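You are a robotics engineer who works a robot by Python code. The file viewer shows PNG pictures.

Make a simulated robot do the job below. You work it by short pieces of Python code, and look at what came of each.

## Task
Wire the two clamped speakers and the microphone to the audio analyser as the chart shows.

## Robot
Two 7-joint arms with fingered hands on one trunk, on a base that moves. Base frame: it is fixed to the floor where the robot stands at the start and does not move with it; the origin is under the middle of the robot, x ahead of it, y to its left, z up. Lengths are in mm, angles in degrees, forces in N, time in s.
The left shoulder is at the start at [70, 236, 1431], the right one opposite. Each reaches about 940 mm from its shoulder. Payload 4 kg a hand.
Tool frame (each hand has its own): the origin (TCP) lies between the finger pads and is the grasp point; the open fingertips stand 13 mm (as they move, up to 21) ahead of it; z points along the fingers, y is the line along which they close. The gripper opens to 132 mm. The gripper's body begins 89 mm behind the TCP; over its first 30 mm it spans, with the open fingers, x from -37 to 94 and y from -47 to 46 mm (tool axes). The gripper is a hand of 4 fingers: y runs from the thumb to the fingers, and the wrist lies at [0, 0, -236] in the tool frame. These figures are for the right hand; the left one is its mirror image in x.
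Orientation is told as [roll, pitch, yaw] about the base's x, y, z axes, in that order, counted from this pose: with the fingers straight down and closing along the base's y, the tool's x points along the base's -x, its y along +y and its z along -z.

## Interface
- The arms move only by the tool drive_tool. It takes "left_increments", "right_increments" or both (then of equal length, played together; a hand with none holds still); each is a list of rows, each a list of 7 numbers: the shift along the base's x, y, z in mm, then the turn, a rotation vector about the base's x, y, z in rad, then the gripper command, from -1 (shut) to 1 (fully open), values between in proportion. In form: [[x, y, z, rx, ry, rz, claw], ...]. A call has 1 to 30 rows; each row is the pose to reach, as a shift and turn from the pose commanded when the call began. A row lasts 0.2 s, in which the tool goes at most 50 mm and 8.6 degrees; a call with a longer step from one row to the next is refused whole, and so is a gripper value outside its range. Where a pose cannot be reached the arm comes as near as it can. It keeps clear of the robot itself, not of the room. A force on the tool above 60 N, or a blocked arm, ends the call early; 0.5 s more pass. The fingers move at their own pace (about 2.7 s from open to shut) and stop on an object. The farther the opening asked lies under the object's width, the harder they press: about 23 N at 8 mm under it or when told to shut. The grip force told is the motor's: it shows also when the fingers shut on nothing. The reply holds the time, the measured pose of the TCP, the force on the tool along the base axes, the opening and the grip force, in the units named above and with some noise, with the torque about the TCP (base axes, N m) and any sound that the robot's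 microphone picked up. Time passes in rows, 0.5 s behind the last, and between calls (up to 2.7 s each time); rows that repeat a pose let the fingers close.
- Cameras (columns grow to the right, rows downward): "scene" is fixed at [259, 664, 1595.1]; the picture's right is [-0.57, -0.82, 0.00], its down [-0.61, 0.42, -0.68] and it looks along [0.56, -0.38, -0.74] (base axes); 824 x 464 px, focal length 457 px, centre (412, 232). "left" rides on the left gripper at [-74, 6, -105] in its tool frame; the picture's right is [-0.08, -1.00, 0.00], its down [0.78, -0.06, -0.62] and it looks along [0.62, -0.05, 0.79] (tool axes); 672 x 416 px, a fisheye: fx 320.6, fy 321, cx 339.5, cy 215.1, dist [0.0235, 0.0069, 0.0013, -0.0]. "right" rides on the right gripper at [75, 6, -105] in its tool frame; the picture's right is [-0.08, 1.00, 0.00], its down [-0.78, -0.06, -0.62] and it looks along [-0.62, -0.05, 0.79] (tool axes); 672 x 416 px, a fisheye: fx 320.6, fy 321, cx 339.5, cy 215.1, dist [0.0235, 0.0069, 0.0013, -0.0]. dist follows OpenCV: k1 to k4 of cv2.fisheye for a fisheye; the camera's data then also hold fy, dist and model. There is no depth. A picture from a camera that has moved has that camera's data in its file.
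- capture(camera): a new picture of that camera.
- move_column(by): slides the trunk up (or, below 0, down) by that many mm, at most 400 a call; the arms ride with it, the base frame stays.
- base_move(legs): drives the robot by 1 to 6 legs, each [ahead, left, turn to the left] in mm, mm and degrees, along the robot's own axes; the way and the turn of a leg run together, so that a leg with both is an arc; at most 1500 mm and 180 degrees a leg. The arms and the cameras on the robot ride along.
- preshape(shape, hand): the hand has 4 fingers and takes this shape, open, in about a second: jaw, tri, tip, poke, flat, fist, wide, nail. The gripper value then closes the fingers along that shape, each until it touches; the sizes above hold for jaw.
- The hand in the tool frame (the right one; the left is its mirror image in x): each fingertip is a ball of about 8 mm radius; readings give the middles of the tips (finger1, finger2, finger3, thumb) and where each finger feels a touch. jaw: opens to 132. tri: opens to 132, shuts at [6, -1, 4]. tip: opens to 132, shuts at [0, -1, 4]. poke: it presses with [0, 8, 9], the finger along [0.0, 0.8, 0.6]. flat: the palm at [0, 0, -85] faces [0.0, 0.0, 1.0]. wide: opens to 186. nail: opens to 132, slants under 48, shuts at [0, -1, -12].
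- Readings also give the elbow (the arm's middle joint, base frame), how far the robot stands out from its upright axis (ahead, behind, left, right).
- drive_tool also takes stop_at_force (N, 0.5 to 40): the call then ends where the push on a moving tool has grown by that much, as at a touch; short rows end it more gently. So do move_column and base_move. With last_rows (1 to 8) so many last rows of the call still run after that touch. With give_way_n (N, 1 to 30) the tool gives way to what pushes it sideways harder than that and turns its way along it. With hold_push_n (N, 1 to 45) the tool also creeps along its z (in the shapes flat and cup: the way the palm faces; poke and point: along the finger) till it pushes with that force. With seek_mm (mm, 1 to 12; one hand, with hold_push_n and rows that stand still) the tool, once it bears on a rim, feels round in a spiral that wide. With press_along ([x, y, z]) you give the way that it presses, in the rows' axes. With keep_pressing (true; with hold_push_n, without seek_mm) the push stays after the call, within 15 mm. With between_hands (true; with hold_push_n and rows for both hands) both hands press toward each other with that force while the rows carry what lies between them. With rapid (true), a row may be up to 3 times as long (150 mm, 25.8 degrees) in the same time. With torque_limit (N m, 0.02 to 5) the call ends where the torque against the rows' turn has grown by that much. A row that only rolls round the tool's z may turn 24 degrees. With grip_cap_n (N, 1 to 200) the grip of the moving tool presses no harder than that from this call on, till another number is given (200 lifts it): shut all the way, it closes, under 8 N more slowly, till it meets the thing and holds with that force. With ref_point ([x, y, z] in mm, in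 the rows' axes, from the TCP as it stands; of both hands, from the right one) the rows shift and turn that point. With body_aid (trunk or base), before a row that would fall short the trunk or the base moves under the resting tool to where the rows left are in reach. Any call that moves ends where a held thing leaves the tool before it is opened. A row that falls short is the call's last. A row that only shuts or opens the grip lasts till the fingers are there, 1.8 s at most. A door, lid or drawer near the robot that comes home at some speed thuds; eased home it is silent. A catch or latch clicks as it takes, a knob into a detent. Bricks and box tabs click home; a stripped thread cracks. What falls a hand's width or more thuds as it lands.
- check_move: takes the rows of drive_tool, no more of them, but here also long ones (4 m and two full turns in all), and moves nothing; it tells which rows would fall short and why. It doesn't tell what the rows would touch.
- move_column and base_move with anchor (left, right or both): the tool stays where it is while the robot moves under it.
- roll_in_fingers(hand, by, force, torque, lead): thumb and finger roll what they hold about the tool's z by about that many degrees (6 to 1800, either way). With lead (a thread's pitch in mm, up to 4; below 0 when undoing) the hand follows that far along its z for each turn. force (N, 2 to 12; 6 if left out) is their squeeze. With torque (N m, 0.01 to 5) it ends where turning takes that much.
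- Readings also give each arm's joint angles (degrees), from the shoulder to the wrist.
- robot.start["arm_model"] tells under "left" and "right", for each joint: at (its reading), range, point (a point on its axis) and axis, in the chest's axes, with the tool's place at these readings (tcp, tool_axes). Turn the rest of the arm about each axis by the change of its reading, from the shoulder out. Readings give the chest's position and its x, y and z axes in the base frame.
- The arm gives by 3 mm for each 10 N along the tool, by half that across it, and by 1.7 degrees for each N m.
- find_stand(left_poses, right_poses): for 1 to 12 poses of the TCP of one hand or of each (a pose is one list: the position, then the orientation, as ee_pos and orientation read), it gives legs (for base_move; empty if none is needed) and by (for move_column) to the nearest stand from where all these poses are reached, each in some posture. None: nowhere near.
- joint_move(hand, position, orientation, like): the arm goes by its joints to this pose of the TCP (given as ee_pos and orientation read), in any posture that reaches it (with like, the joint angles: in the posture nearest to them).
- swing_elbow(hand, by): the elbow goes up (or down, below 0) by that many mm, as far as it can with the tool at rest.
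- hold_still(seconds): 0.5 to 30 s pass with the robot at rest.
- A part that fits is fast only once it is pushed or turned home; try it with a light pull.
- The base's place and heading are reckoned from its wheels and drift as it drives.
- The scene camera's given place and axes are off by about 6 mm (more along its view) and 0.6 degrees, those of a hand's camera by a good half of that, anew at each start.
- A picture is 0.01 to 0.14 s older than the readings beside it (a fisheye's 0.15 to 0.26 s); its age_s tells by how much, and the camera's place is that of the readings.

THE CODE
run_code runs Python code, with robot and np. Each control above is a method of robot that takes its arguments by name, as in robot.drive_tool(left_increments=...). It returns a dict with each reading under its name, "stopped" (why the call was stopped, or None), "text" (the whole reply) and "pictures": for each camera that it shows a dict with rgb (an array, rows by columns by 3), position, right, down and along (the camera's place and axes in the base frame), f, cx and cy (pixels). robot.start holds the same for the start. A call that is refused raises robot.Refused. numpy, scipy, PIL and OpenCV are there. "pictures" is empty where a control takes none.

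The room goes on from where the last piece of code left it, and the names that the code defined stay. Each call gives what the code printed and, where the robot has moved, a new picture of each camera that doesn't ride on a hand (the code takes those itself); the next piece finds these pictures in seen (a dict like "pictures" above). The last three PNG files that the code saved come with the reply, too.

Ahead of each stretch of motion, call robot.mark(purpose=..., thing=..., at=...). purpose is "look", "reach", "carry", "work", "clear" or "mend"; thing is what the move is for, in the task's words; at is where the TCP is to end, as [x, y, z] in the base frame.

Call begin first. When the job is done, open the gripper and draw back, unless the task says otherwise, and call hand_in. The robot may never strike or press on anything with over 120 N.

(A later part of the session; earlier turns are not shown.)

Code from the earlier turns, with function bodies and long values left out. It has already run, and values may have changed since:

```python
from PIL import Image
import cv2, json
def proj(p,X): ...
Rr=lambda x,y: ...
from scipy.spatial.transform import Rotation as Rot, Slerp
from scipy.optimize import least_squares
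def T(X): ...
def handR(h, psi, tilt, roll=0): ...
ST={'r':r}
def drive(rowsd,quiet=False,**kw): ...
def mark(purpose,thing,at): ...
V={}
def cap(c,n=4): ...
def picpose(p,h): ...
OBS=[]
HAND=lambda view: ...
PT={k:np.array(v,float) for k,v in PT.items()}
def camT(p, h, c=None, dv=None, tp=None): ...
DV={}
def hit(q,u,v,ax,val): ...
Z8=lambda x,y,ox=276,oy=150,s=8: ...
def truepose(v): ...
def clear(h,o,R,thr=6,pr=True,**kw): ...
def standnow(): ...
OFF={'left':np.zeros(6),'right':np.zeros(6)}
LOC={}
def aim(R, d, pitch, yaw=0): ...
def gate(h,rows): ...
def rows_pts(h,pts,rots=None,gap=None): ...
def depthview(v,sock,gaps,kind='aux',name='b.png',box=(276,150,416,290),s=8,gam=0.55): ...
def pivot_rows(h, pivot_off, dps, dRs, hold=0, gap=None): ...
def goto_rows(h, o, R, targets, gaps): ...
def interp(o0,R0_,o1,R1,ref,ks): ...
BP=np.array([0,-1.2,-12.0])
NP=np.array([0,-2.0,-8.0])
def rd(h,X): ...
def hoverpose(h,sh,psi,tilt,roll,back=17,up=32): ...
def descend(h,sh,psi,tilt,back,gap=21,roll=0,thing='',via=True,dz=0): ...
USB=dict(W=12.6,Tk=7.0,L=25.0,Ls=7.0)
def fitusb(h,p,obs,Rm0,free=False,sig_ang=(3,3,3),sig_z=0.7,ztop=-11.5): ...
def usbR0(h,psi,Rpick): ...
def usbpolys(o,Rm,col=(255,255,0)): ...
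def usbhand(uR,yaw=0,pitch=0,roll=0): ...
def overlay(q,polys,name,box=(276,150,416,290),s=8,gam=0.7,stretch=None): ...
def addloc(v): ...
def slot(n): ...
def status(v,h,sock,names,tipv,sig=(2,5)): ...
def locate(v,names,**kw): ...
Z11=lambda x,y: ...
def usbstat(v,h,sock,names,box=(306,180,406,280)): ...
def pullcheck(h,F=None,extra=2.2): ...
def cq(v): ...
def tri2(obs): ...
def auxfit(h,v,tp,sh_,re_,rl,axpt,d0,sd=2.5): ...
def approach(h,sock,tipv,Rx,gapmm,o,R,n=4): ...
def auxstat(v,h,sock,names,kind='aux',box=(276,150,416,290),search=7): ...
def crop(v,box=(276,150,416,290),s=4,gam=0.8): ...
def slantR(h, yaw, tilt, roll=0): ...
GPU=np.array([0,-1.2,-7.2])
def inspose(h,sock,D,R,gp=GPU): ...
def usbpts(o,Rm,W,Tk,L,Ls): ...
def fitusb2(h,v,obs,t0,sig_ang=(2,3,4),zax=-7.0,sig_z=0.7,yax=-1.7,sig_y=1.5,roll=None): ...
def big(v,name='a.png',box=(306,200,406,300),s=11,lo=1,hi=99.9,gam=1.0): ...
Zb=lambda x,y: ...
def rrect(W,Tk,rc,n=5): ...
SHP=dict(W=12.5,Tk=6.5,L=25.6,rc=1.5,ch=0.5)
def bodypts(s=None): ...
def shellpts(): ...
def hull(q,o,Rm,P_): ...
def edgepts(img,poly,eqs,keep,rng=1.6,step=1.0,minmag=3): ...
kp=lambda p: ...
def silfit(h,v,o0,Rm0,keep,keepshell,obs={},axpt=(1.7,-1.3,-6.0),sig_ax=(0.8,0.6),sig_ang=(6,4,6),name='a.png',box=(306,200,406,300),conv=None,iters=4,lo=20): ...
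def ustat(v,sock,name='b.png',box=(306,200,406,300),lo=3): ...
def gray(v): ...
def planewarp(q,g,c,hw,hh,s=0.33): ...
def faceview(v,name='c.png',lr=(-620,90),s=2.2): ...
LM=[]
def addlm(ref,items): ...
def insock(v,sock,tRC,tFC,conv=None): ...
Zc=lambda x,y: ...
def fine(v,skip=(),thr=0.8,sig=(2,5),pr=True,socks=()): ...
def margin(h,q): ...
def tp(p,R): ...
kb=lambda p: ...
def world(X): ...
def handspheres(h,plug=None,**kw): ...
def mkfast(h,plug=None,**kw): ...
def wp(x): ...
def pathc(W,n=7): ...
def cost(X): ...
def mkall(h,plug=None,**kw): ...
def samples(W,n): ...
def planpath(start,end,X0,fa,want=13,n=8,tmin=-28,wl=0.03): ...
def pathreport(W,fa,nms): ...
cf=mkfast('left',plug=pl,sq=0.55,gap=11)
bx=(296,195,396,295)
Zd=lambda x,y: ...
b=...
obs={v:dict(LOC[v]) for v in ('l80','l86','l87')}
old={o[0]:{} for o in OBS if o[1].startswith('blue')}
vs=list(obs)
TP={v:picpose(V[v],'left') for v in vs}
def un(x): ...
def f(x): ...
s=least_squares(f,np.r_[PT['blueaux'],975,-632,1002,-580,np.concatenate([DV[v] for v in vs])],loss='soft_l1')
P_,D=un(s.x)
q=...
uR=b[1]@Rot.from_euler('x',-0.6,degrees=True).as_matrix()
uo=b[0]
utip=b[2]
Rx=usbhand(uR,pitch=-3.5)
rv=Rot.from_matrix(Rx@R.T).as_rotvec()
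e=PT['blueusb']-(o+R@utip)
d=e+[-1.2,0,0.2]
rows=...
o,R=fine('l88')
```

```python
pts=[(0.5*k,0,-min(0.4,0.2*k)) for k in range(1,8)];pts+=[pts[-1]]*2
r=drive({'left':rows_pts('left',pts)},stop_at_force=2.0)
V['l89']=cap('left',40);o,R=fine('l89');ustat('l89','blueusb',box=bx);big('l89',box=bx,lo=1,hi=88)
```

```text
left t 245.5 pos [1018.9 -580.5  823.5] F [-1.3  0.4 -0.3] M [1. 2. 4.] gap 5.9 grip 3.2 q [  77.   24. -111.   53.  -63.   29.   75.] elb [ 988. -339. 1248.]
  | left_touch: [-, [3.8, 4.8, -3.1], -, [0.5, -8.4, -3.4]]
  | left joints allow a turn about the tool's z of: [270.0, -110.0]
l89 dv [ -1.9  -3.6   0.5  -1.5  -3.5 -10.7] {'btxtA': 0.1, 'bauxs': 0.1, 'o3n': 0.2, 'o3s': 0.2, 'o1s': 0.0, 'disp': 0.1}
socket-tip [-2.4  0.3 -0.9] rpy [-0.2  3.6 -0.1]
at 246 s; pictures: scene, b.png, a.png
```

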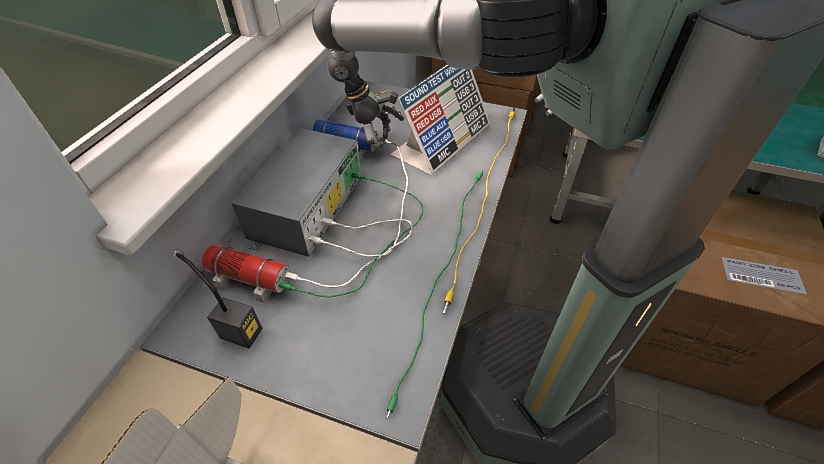

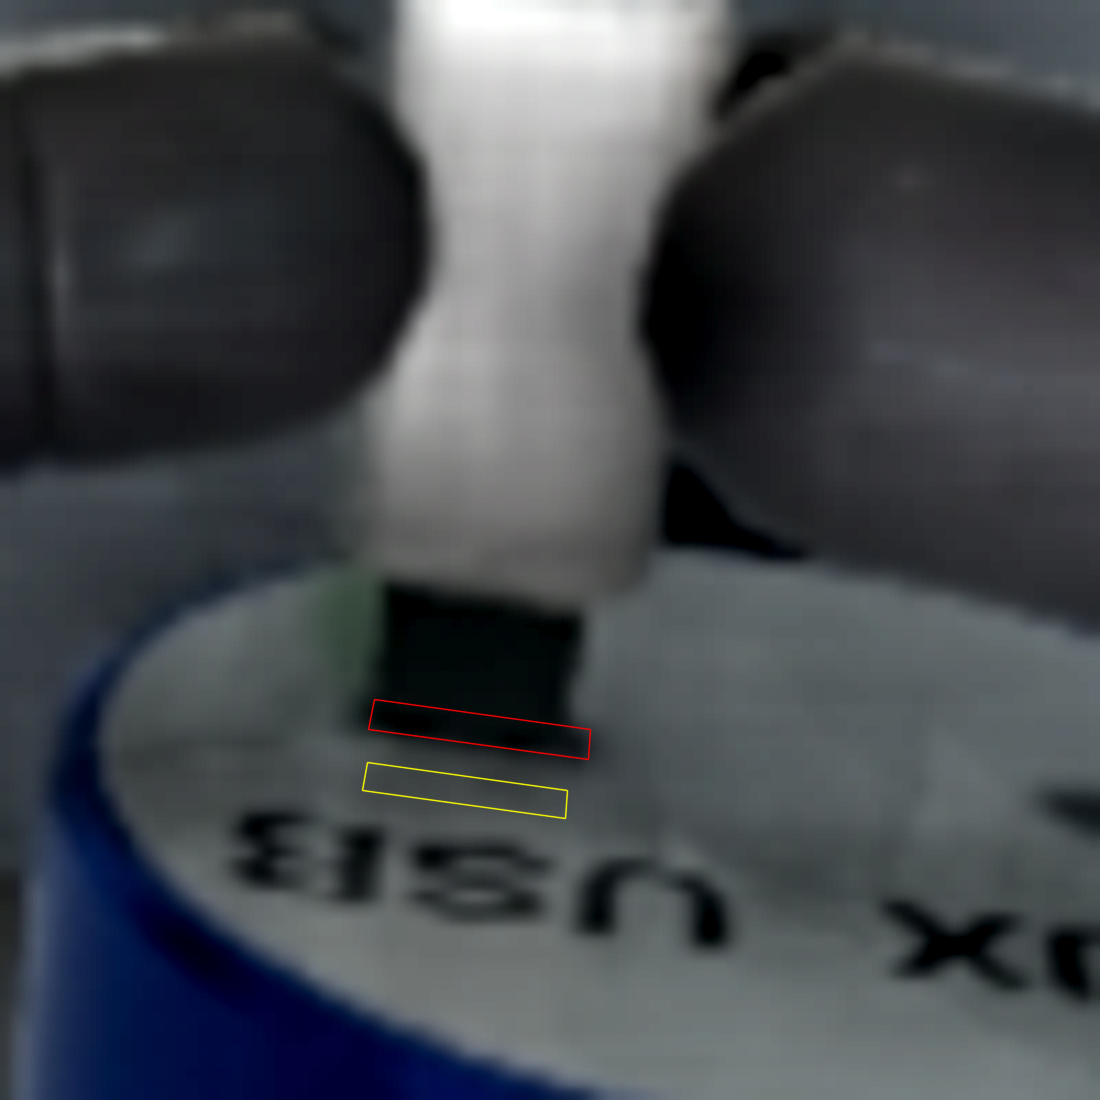

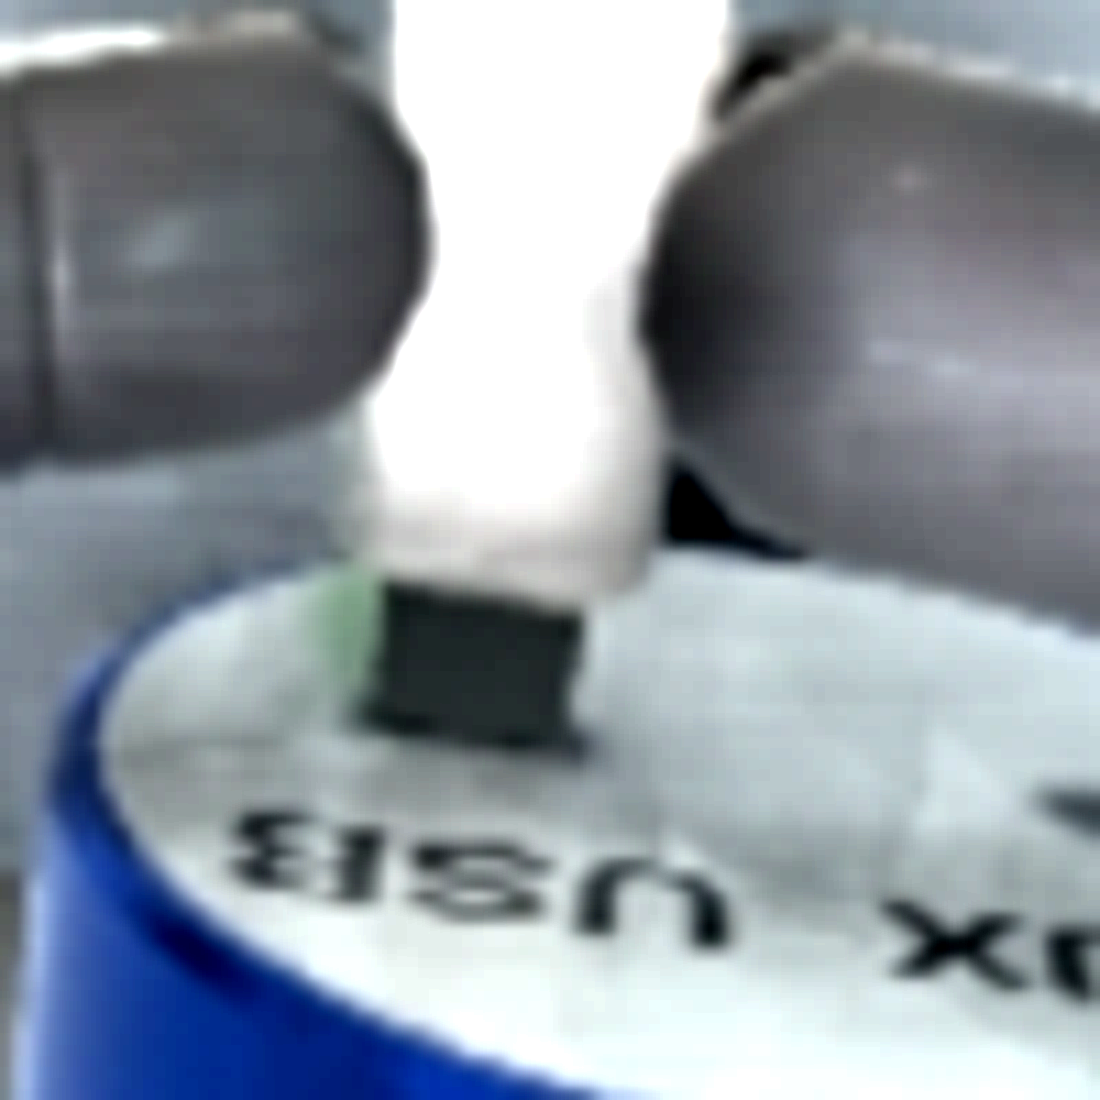

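```python
pts=[(-0.5,0,0.4),(-0.7,0,0.9),(-0.5,0,1.3)]+[(-0.5+0.6*k,0,1.4) for k in range(1,8)];pts+=[pts[-1]]*2
r=drive({'left':rows_pts('left',pts,gap=0)},stop_at_force=4.0,grip_cap_n=14);print(r['left_fingertips'])
V['l90']=cap('left',40);o,R=fine('l90');bx=(296,185,396,285);ustat('l90','blueusb',box=bx);big('l90',box=bx,lo=1,hi=88)
```

```text
left t 248.4 pos [1024.6 -581.4  825.4] F [-2.1  1.  -0.2] M [ 2. -0. -3.] gap 4.2 grip 6.3 q [  77.   24. -112.   52.  -63.   30.   74.] elb [ 987. -343. 1250.]
  | left_touch: [-, [3.7, 4.1, -3.0], -, [0.3, -7.9, -2.7]]
  | left joints allow a turn about the tool's z of: [270.0, -110.0]
[[-22.7, 77.4, 3.8], [0.2, 10.8, -9.3], [23.1, 77.8, 3.1], [0.1, -14.3, -11.8]]
l90 dv [ -2.6  -4.   -0.1  -2.2  -2.3 -10.9] {'btxtA': 0.0, 'o3n': 0.3, 'o3s': 0.1, 'o1s': 0.1, 'disp': 0.1}
socket-tip [-6.1  0.3 -2.4] rpy [-0.3  3.5 -0.1]
at 248 s; pictures: scene, b.png, a.png
```

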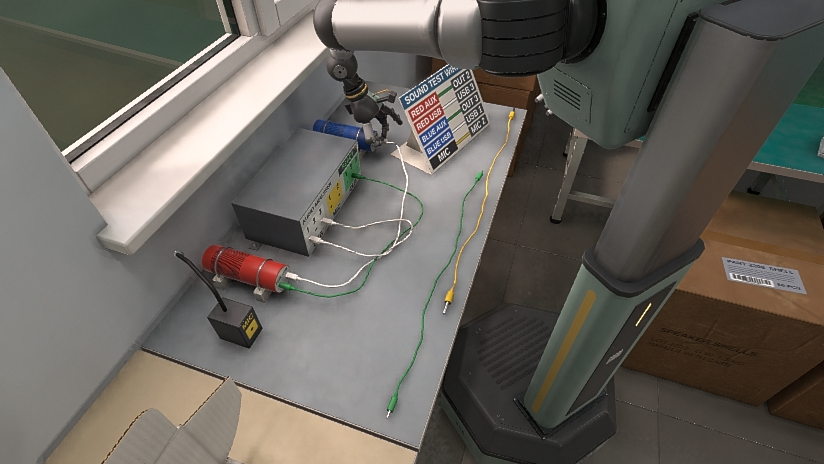

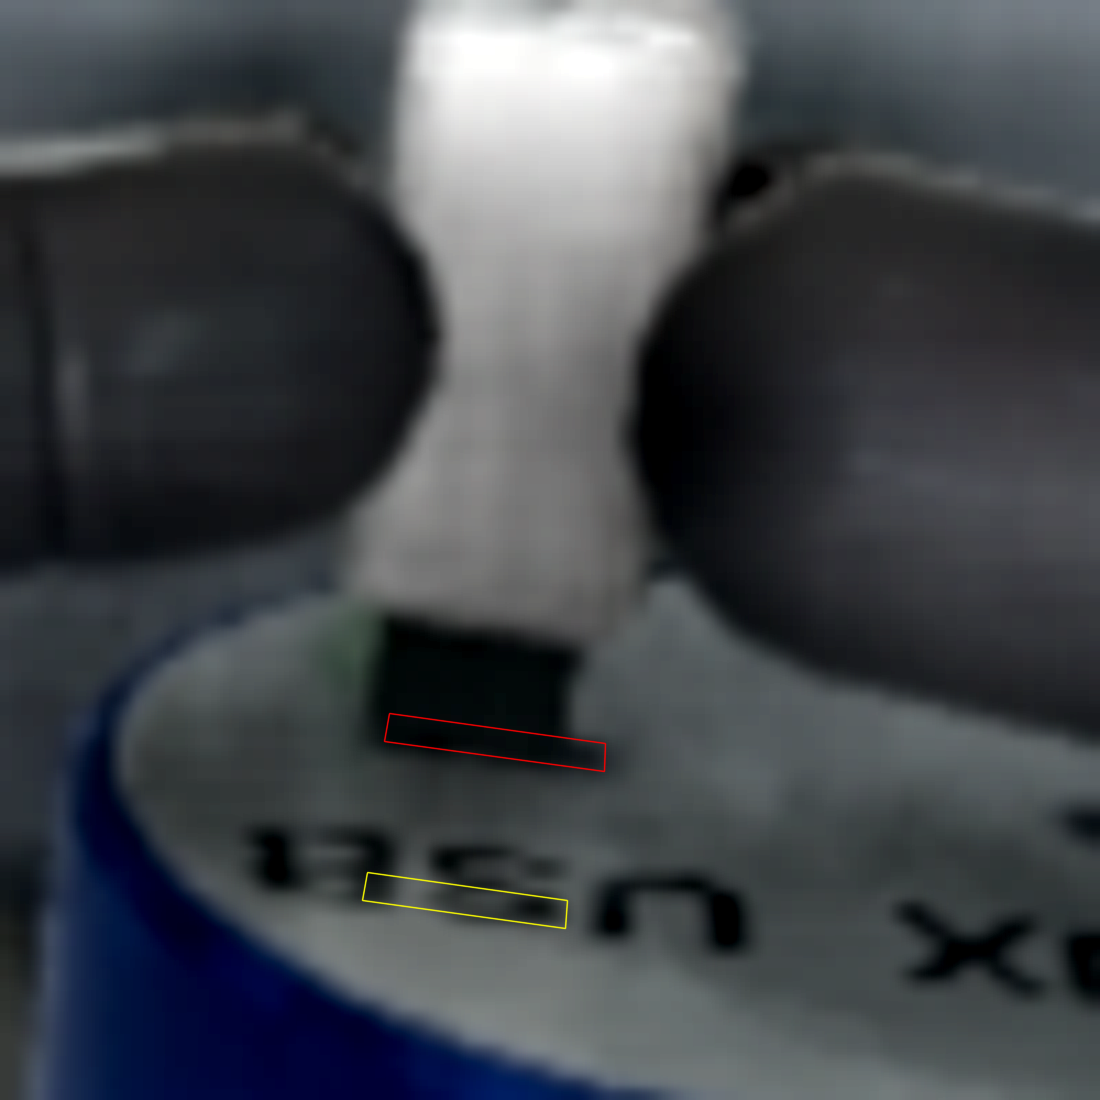

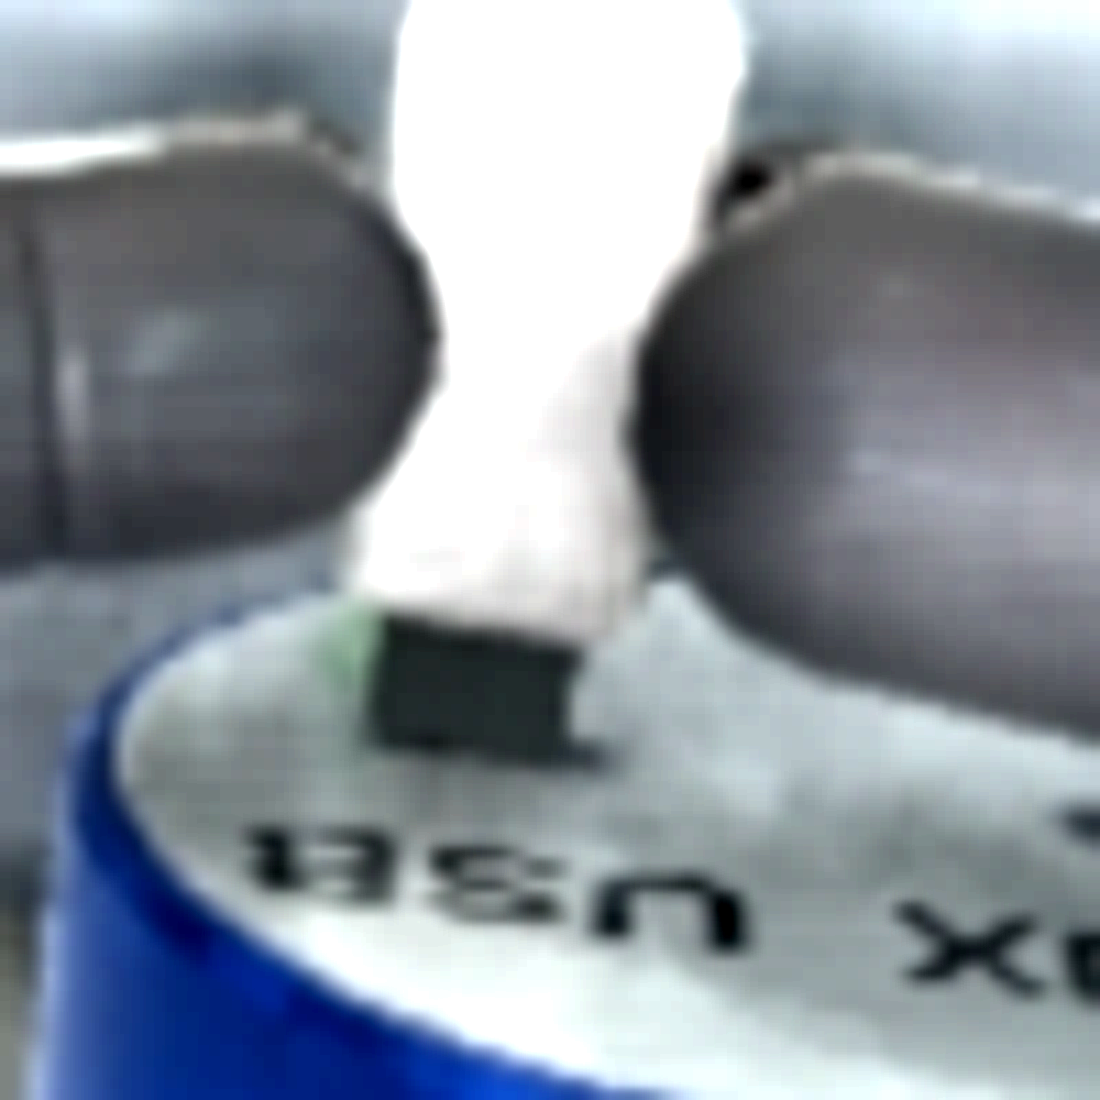

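```python
def dark(v,box,s=22,lo=1,hi=55):
    im=Image.fromarray(V[v]['rgb']).crop(box);im=np.array(im.resize((im.width*s,im.height*s),Image.BICUBIC)).astype(float)
    a,b_=np.percentile(im,(lo,hi));im=np.ascontiguousarray(np.clip((im-a)/(b_-a)*255,0,255).astype(np.uint8))
    q=camT(V[v],'left',dv=DV[v]);uv=(proj(q,slot('blueusb'))-box[:2]+0.5)*s-0.5;cv2.polylines(im,[np.round(uv).astype(np.int32)],False,(255,0,0),1);return im
def ctr(v):
    u,w=np.round(proj(camT(V[v],'left',dv=DV[v]),PT['blueusb'])).astype(int);return (u-16,w-18,u+16,w+8)
Image.fromarray(np.vstack([np.hstack([dark(v,ctr(v),hi=70) for v in ('l87','l88')]),np.hstack([dark(v,ctr(v),hi=60) for v in ('l89','l90')])])).save('a.png')
Image.fromarray(crop('l90',s=8)).save('b.png')
```

```text
at 248 s; pictures: a.png, b.png
```

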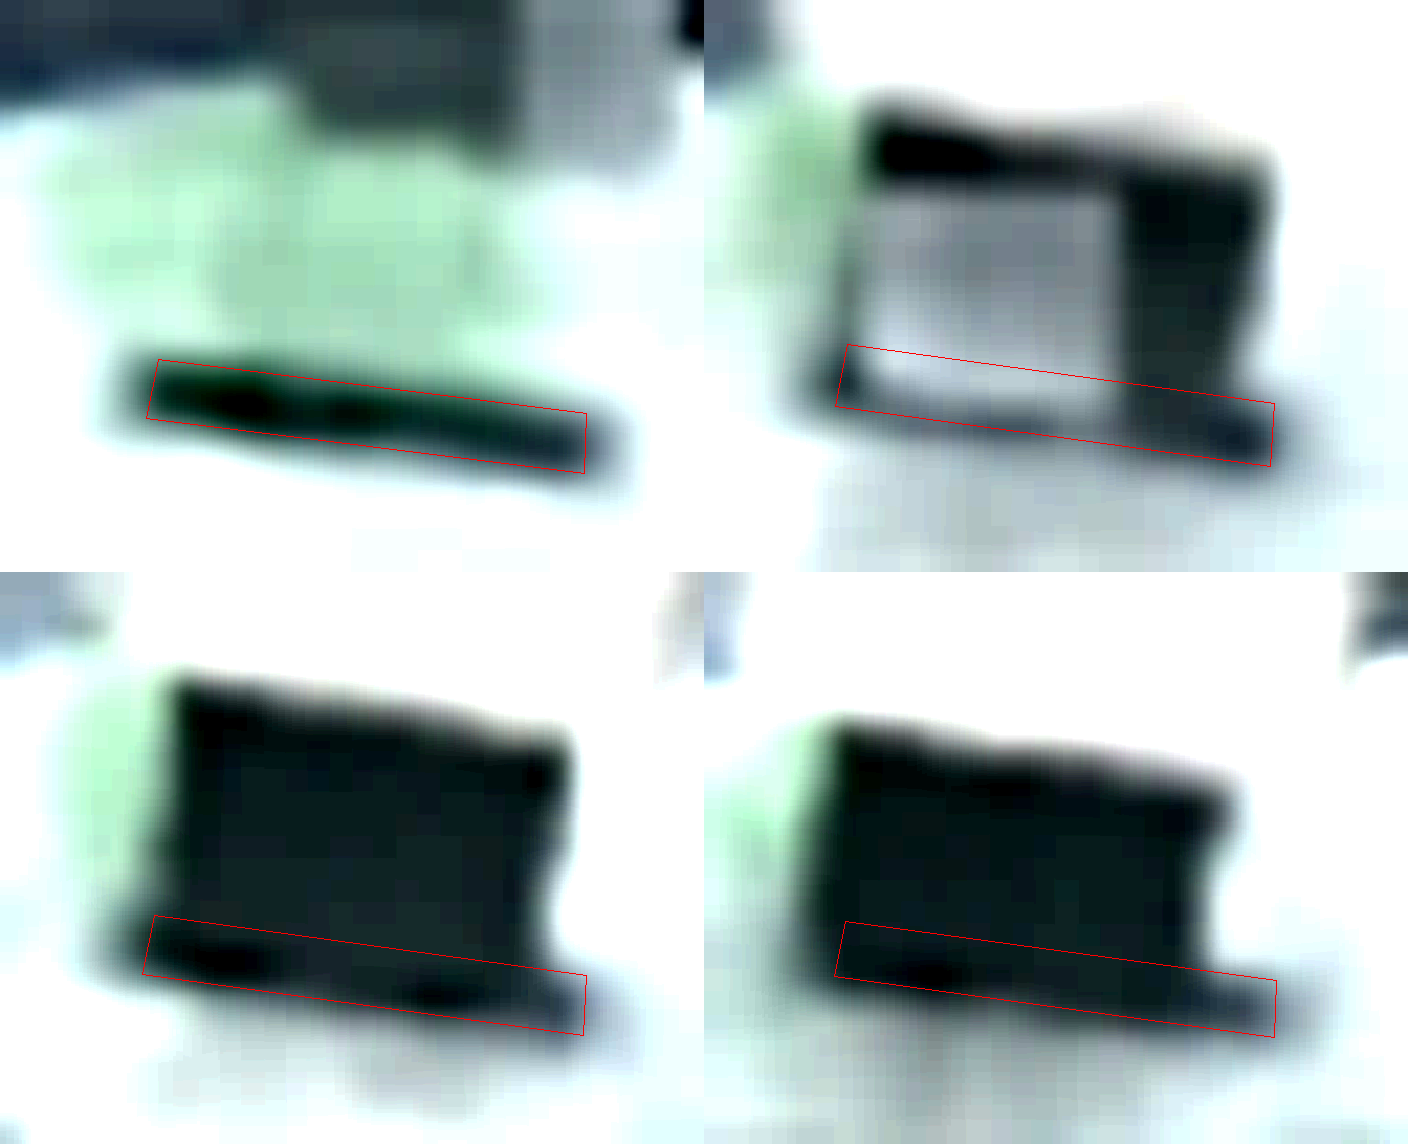

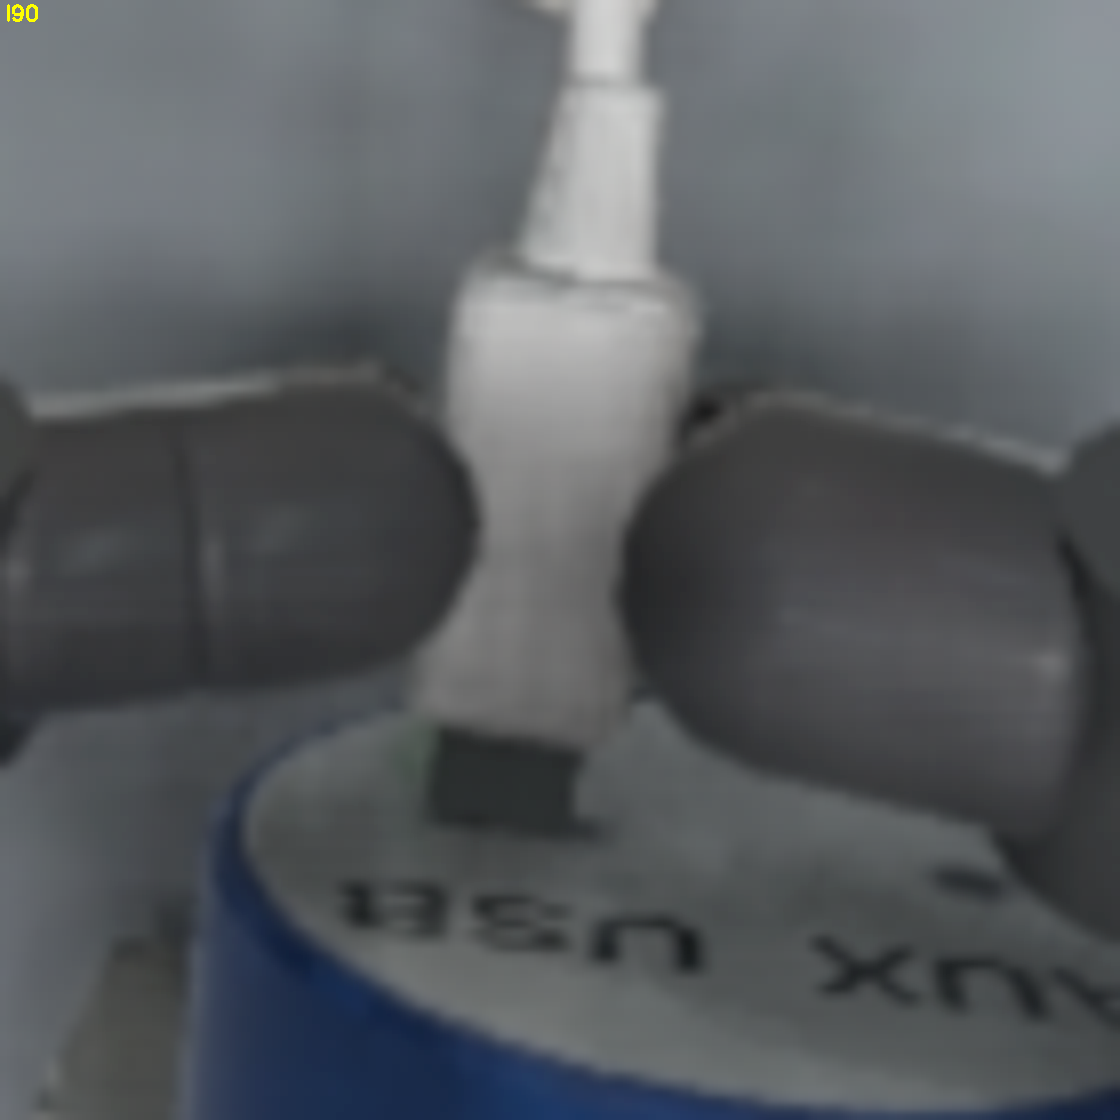

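```python
h='left'
V['l91']=cap(h,16)
print(ST['r']['text'])
big('l91','a.png',box=(296,195,396,295),lo=1,gam=0.8)
Image.fromarray(V['l91']['rgb']).resize((1344,832),Image.BICUBIC).save('b.png')
sc=cap('scene',4);Image.fromarray(sc['rgb']).resize((1648,928),Image.BICUBIC).save('c.png')
print(uo,uR,utip,USB,SHP,NP,BP,GPU)
```

```text
time_s: 248.4
left_ee_pos: [1170.0, 138.0, 825.4]
left_orientation: [4.8, -23.2, -141.7]
left_force: [-2.3, -0.4, -0.2]
left_mean force: [-1.78, -1.2, 0.31]
left_moment: [0.02, 0.01, -0.03]
left_finger_gap: 4.2
left_finger_force: 6.3
left_shape: nail
left_fingertips: [[-22.7, 77.4, 3.8], [0.2, 10.8, -9.3], [23.1, 77.8, 3.1], [0.1, -14.3, -11.8]]
left_touch: [-, [3.7, 4.1, -3.0], -, [0.3, -7.9, -2.7]]
left_joint angles: [77.3, 24.0, -111.5, 52.0, -63.4, 30.1, 74.0]
left_elbow: [998.3, 307.6, 1250.3]
right_ee_pos: [959.7, -323.2, 910.6]
right_orientation: [-0.1, -25.1, 6.7]
right_force: [-0.1, -0.2, 0.2]
right_mean force: [-0.01, -0.18, -0.09]
right_moment: [0.01, -0.01, 0.0]
right_finger_gap: 131.7
right_finger_force: 0.1
right_shape: tip
right_fingertips: [[22.8, 102.0, -10.7], [-0.3, 74.2, 5.6], [-23.1, 101.8, -10.1], [-0.4, -76.5, 4.0]]
right_joint angles: [14.1, 74.0, -40.9, 137.7, -58.7, -44.8, 28.1]
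right_elbow: [676.5, -588.0, 1226.4]
left joints allow a turn about the tool's z of: [270.0, -110.0]
trunk travel left (down, up): [-812.0, 128.0]
robot x, y, heading: [587.0, -22.0, -3.4]
stands out: [689.0, 288.0, 428.0, 642.0]
chest position: [590.3, -19.3, 1334.4]
chest axes: [[0.9983, -0.0588, -0.003], [0.0588, 0.9983, 0.0008], [0.003, -0.001, 1.0]]
[20.4 -0.3 -9.9] [[ 0.9  0.  -0.3]
 [ 0.1 -1.   0.1]
 [-0.3 -0.1 -0.9]] [ 27.2   0.1 -12.3] {'W': 12.5, 'Tk': 6.5, 'L': 25.6, 'Ls': 7.2} {'W': 12.5, 'Tk': 7.3, 'L': 25.2, 'rc': 2.0, 'ch': 0.05} [ 0. -2. -8.] [  0.   -1.2 -12. ] [ 0.  -1.2 -7.2]
at 248 s; pictures: a.png, b.png, c.png
```

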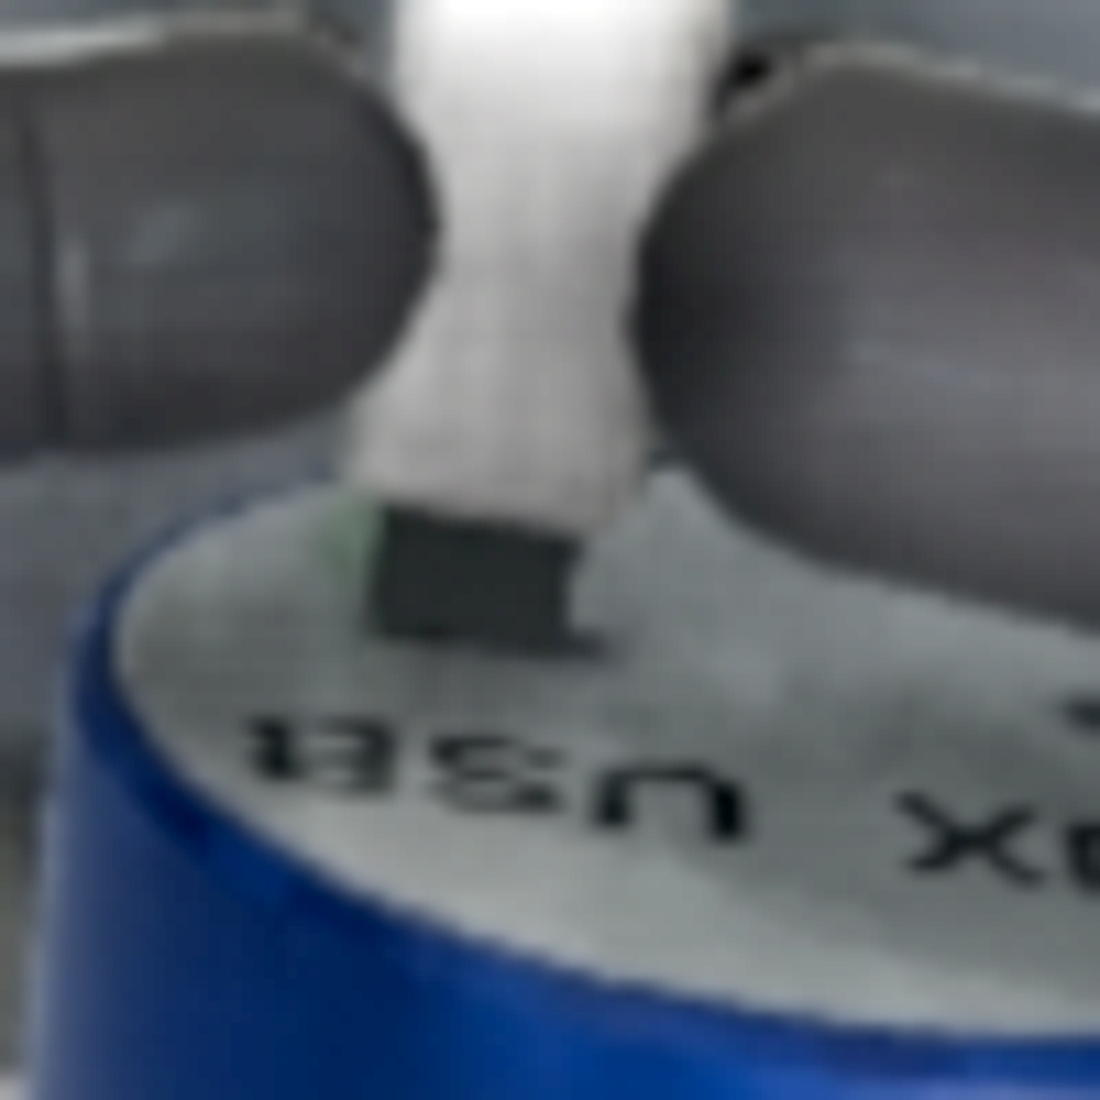

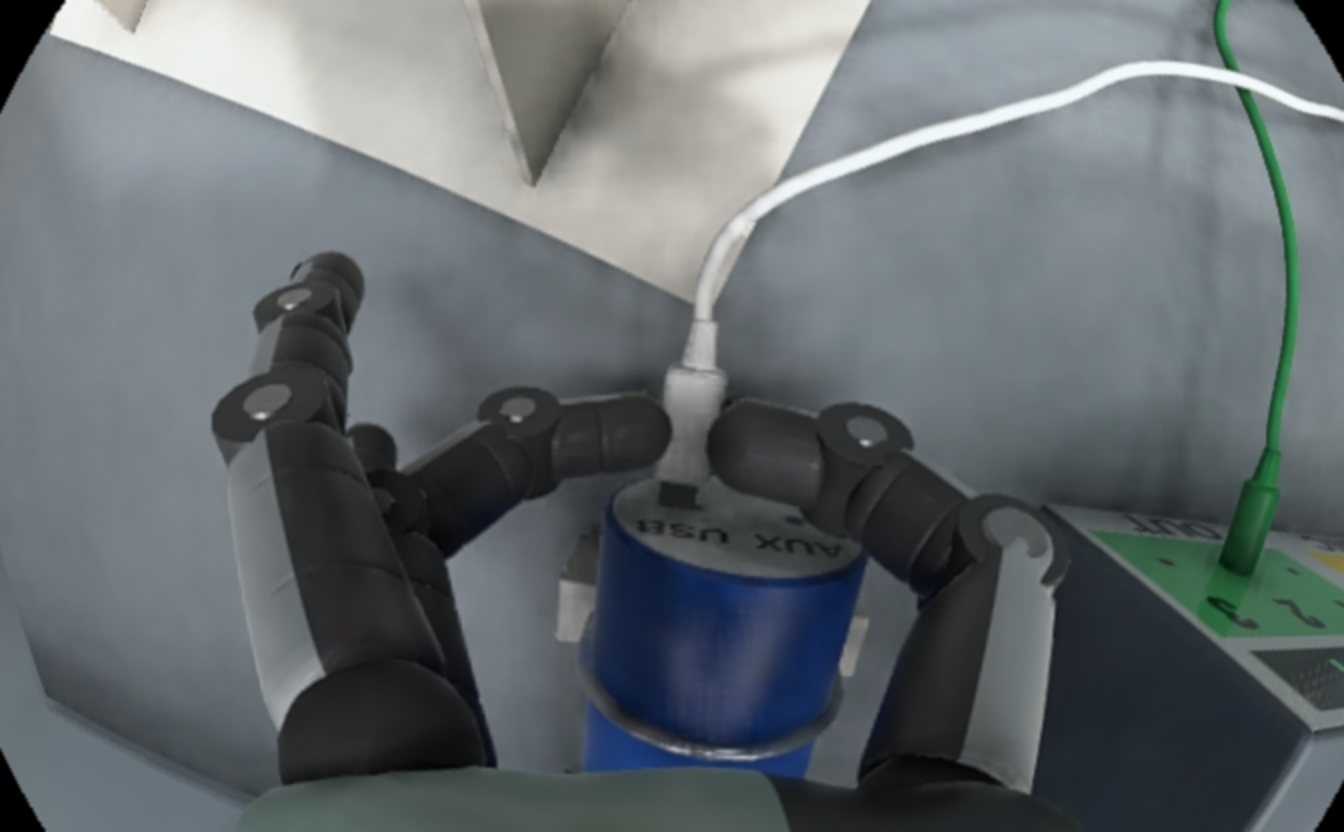

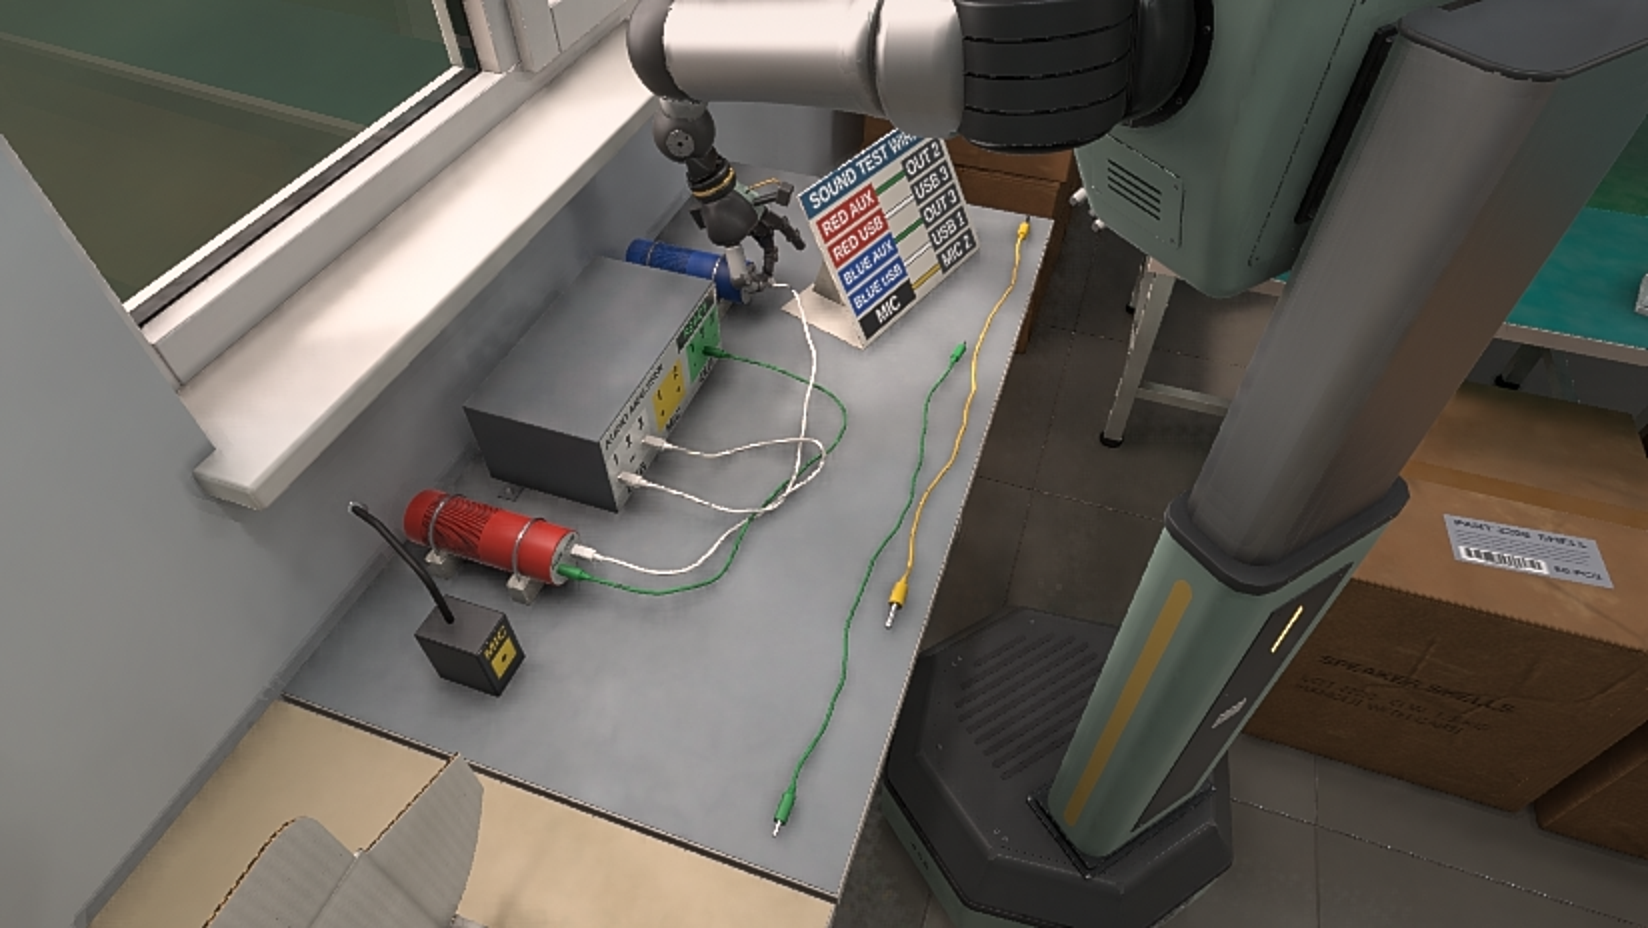

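```python
h='left'
mark('work','white USB plug into BLUE USB',(1024.2,-580.5,825.4))
r=drive({h:rows_pts(h,[(-0.3,0.5,0),(-0.5,0.9,0),(-0.5,0.9,0),(-0.5,0.9,0),(-0.5,0.9,0)],gap=0)},grip_cap_n=200)
print(r['left_touch'],r['left_fingertips'],T(r['left_mean force']))
V['l92']=cap(h,16)
big('l92','a.png',box=(296,195,396,295),lo=1,gam=0.8)
```

```text
left t 249.9 pos [1022.9 -580.2  824.9] F [-0.4 -0.9  0.3] M [ 1. -3. -5.] gap 4.0 grip 17.9 q [  77.   24. -111.   52.  -63.   30.   74.] elb [ 982. -342. 1249.]
  | left_touch: [-, [4.5, 5.7, -2.0], -, [2.1, -8.4, -3.3]]
  | left joints allow a turn about the tool's z of: [270.0, -110.0]
[None, [4.5, 5.7, -2.0], None, [2.1, -8.4, -3.3]] [[-23.2, 78.3, 2.8], [0.2, 10.8, -9.3], [23.1, 77.8, 3.1], [0.1, -14.3, -11.8]] [-0.1 -1.3  0.3]
at 250 s; pictures: scene, a.png
```

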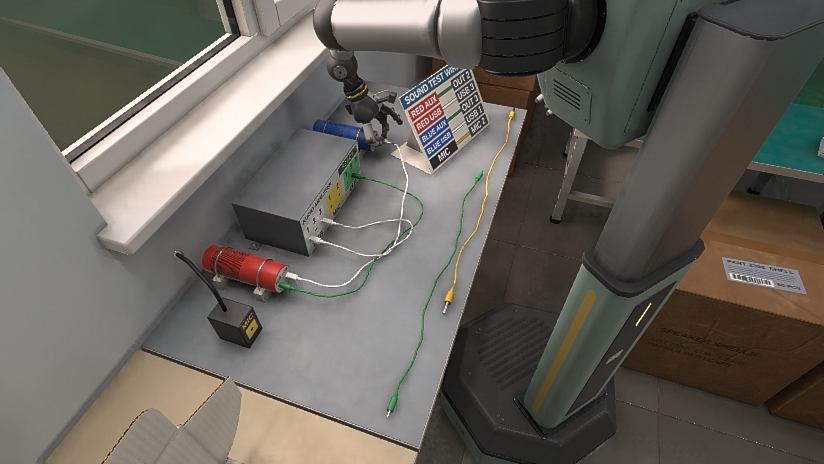

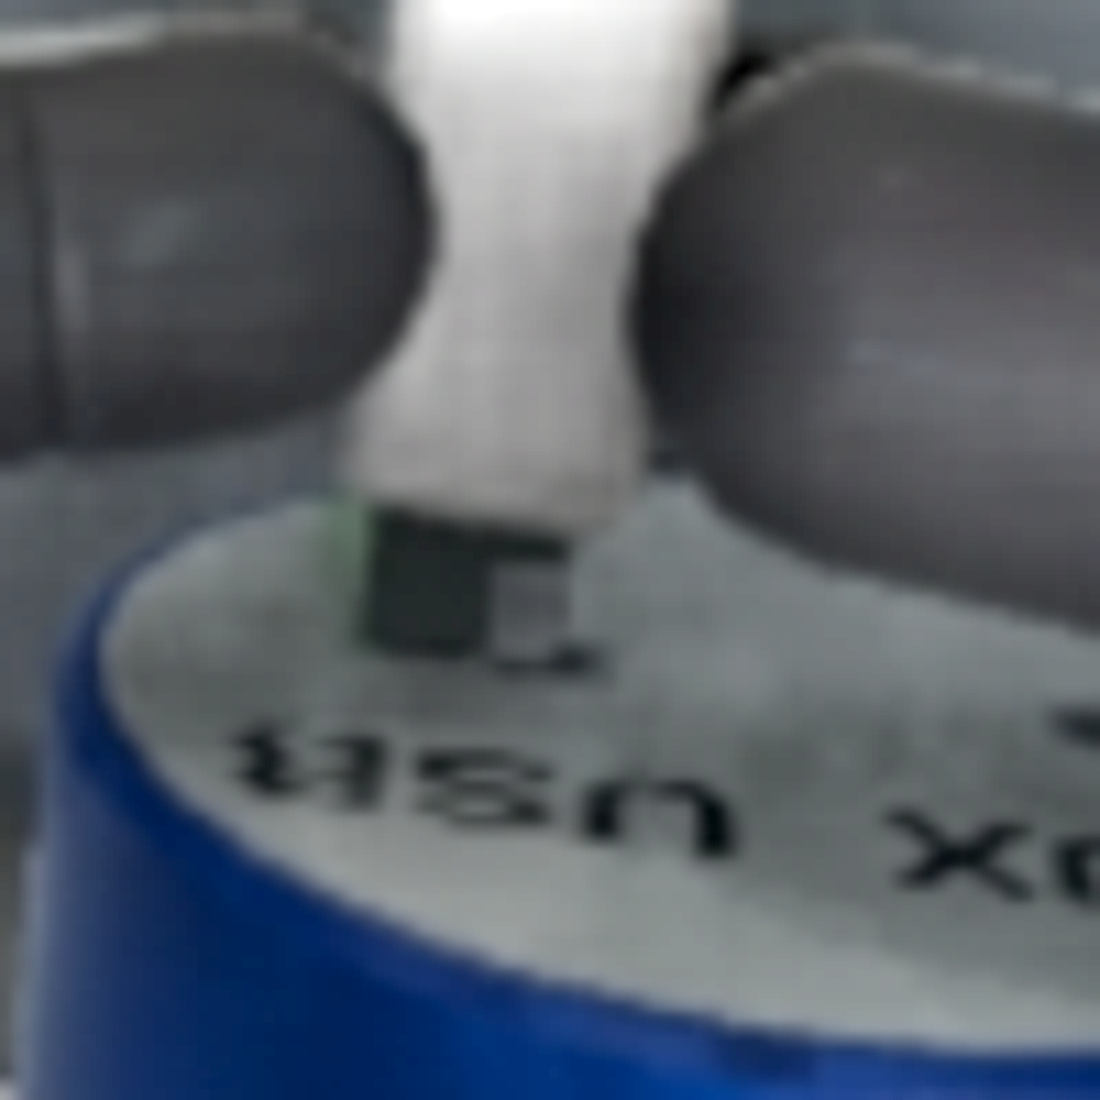

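```python
for v in ('l91','l92'):
    o,R=fine(v,socks=('blueaux',));print(v,o,Rot.from_matrix(R@handR('left',0,0,0).T).as_euler('xyz',degrees=True))
ims=[dark(v,ctr('l92'),s=22,lo=1,hi=70) for v in ('l91','l92')]
Image.fromarray(np.hstack(ims)).save('a.png');print(ctr('l92'))
print([ (nm) for nm,c,hw,hh,t in LM])
```

```text
dv [-0.5 -7.4 -1.  -0.  -0.  -7.4] {'blueaux': 0.0}
l91 dv [-0.5 -7.4 -1.  -0.  -0.  -7.4] {'blueaux': 0.0}
l91 [1022.3 -588.   823.9] [-4.9 23.3  1.7]
dv [ 0.4 -8.6 -0.8  0.  -0.  -7.5] {'blueaux': 0.0}
l92 dv [ 0.4 -8.6 -0.8  0.  -0.  -7.5] {'blueaux': 0.0}
l92 [1022.  -588.   824.3] [-4.9 23.3  1.5]
(np.int64(333), np.int64(232), np.int64(365), np.int64(258))
['u1n', 'u2n', 'u2s', 'u1s', 'm2n', 'm2s', 'o1n', 'raux', 'micsq', 'mics', 'micC', 'UT', 'SER', 'u3n', 'REA', 'DY', 'rusb', 'btxtA', 'btxtU', 'bauxs', 'o3n', 'o3s', 'o1s', 'o2n', 'disp']
at 250 s; pictures: a.png
```

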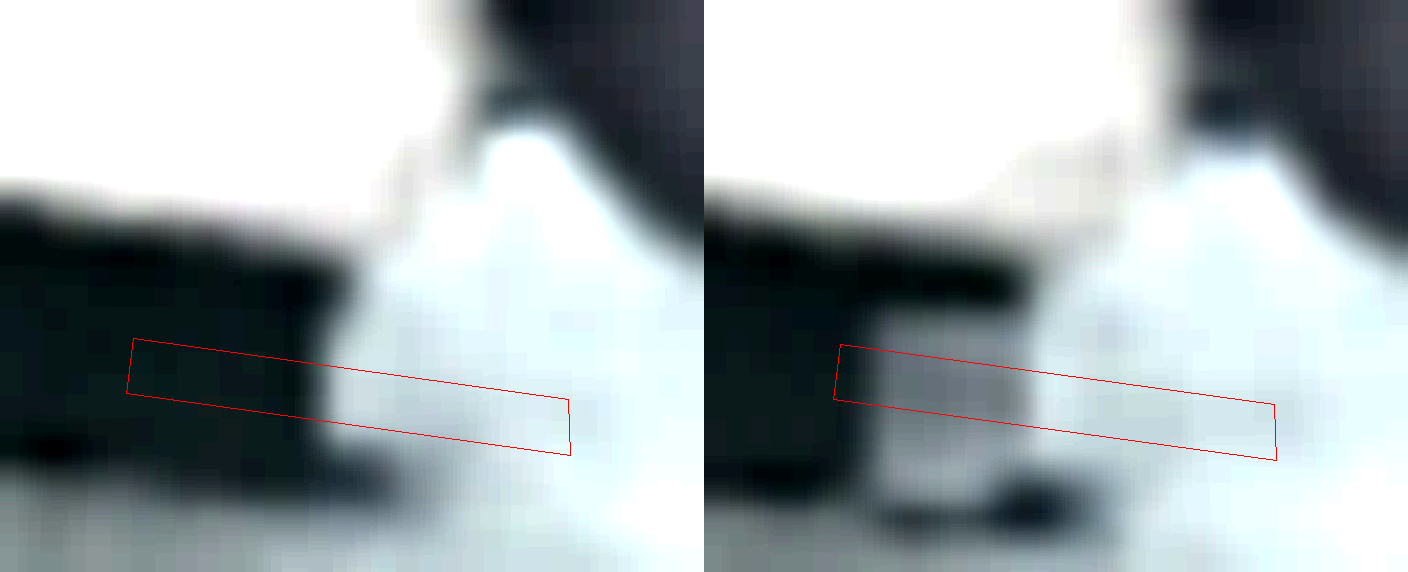

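```python
print(DV['l90'],DV['l89'])
for v in ('l91','l92'):
    DV[v]=DV['l90'].copy()
    o,R=fine(v,thr=0.7);print(v,o,Rot.from_matrix(R@handR('left',0,0,0).T).as_euler('xyz',degrees=True))
bx=(322,232,358,264)
ims=[dark(v,bx,s=20,lo=1,hi=75) for v in ('l90','l91','l92')]
Image.fromarray(np.hstack(ims)).save('a.png');print(ctr('l92'))
```

```text
[ -2.6  -4.   -0.1  -2.2  -2.3 -10.9] [ -1.9  -3.6   0.5  -1.5  -3.5 -10.7]
l91 dv [ -2.6  -4.   -0.2  -1.9  -2.2 -11. ] {'btxtA': 0.1, 'btxtU': 0.1, 'o3n': 0.3, 'o3s': 0.1, 'o1s': 0.1, 'disp': 0.1}
l91 [1020.2 -584.6  824.7] [-5.  23.1  1.4]
l92 dv [-1.8 -4.8 -0.9 -0.9 -2.1 -8.5] {'btxtA': 0.1, 'btxtU': 0.1, 'o3n': 0.3, 'o3s': 0.1, 'o1s': 0.1, 'disp': 0.1}
l92 [1019.9 -584.2  824.2] [-5.  23.1  1.4]
(np.int64(324), np.int64(235), np.int64(356), np.int64(261))
at 250 s; pictures: none, as the robot has not moved
```

```python
bx=(322,232,358,264)
ims=[dark(v,bx,s=20,lo=1,hi=75) for v in ('l91','l92')]
Image.fromarray(np.hstack(ims)).save('b.png')
```

```text
at 250 s; pictures: b.png
```

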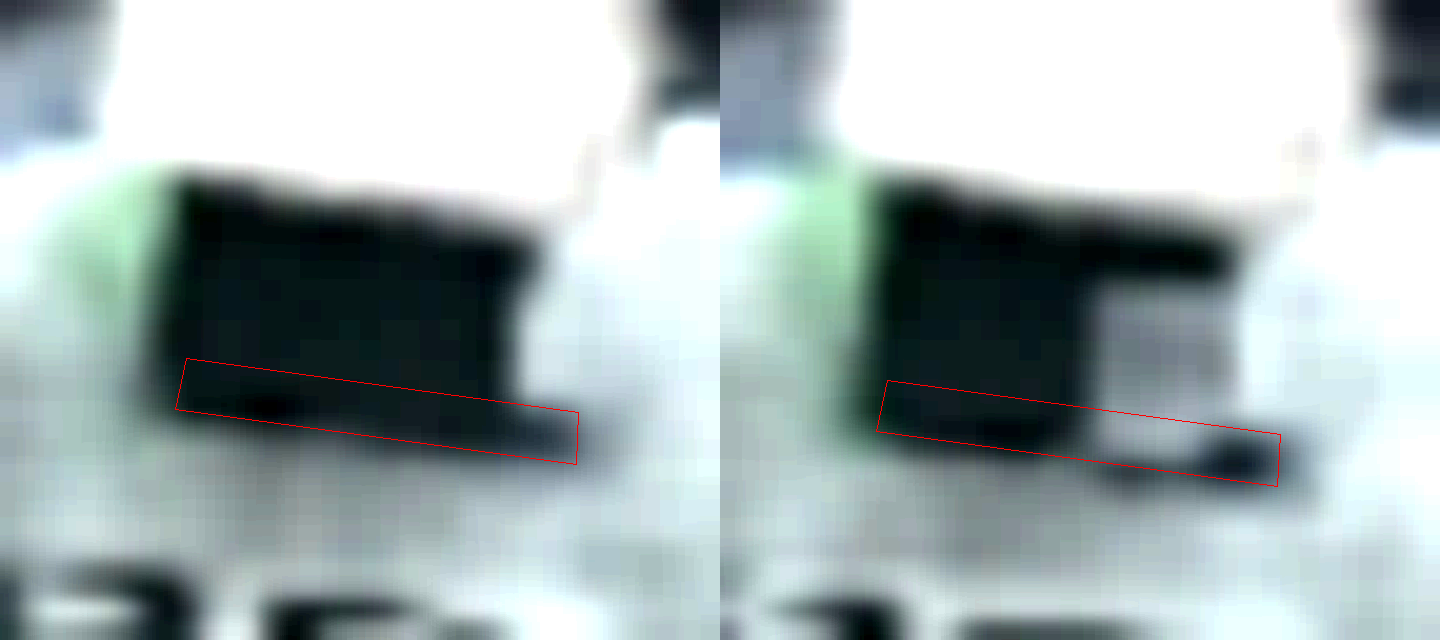

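```python
o,R=truepose('l92')
for sq,gp in ((0,4),):
    clear('left',o,R,thr=12,gap=gp)
print(o+R@np.array([2,-1.6,-3]),PT['blueusb']-(o+R@np.array([2,-1.6,-3])))
Image.fromarray(np.hstack([crop('l91',(296,150,396,290),6,0.8),crop('l92',(296,150,396,290),6,0.8)])).save('a.png')
```

```text
clear: [(3.6, 'thumb', 'blue'), (9.3, 'finger', 'blue')]
[1022.8 -582.3  826. ] [21.1 -0.3 -3.1]
at 250 s; pictures: a.png
```

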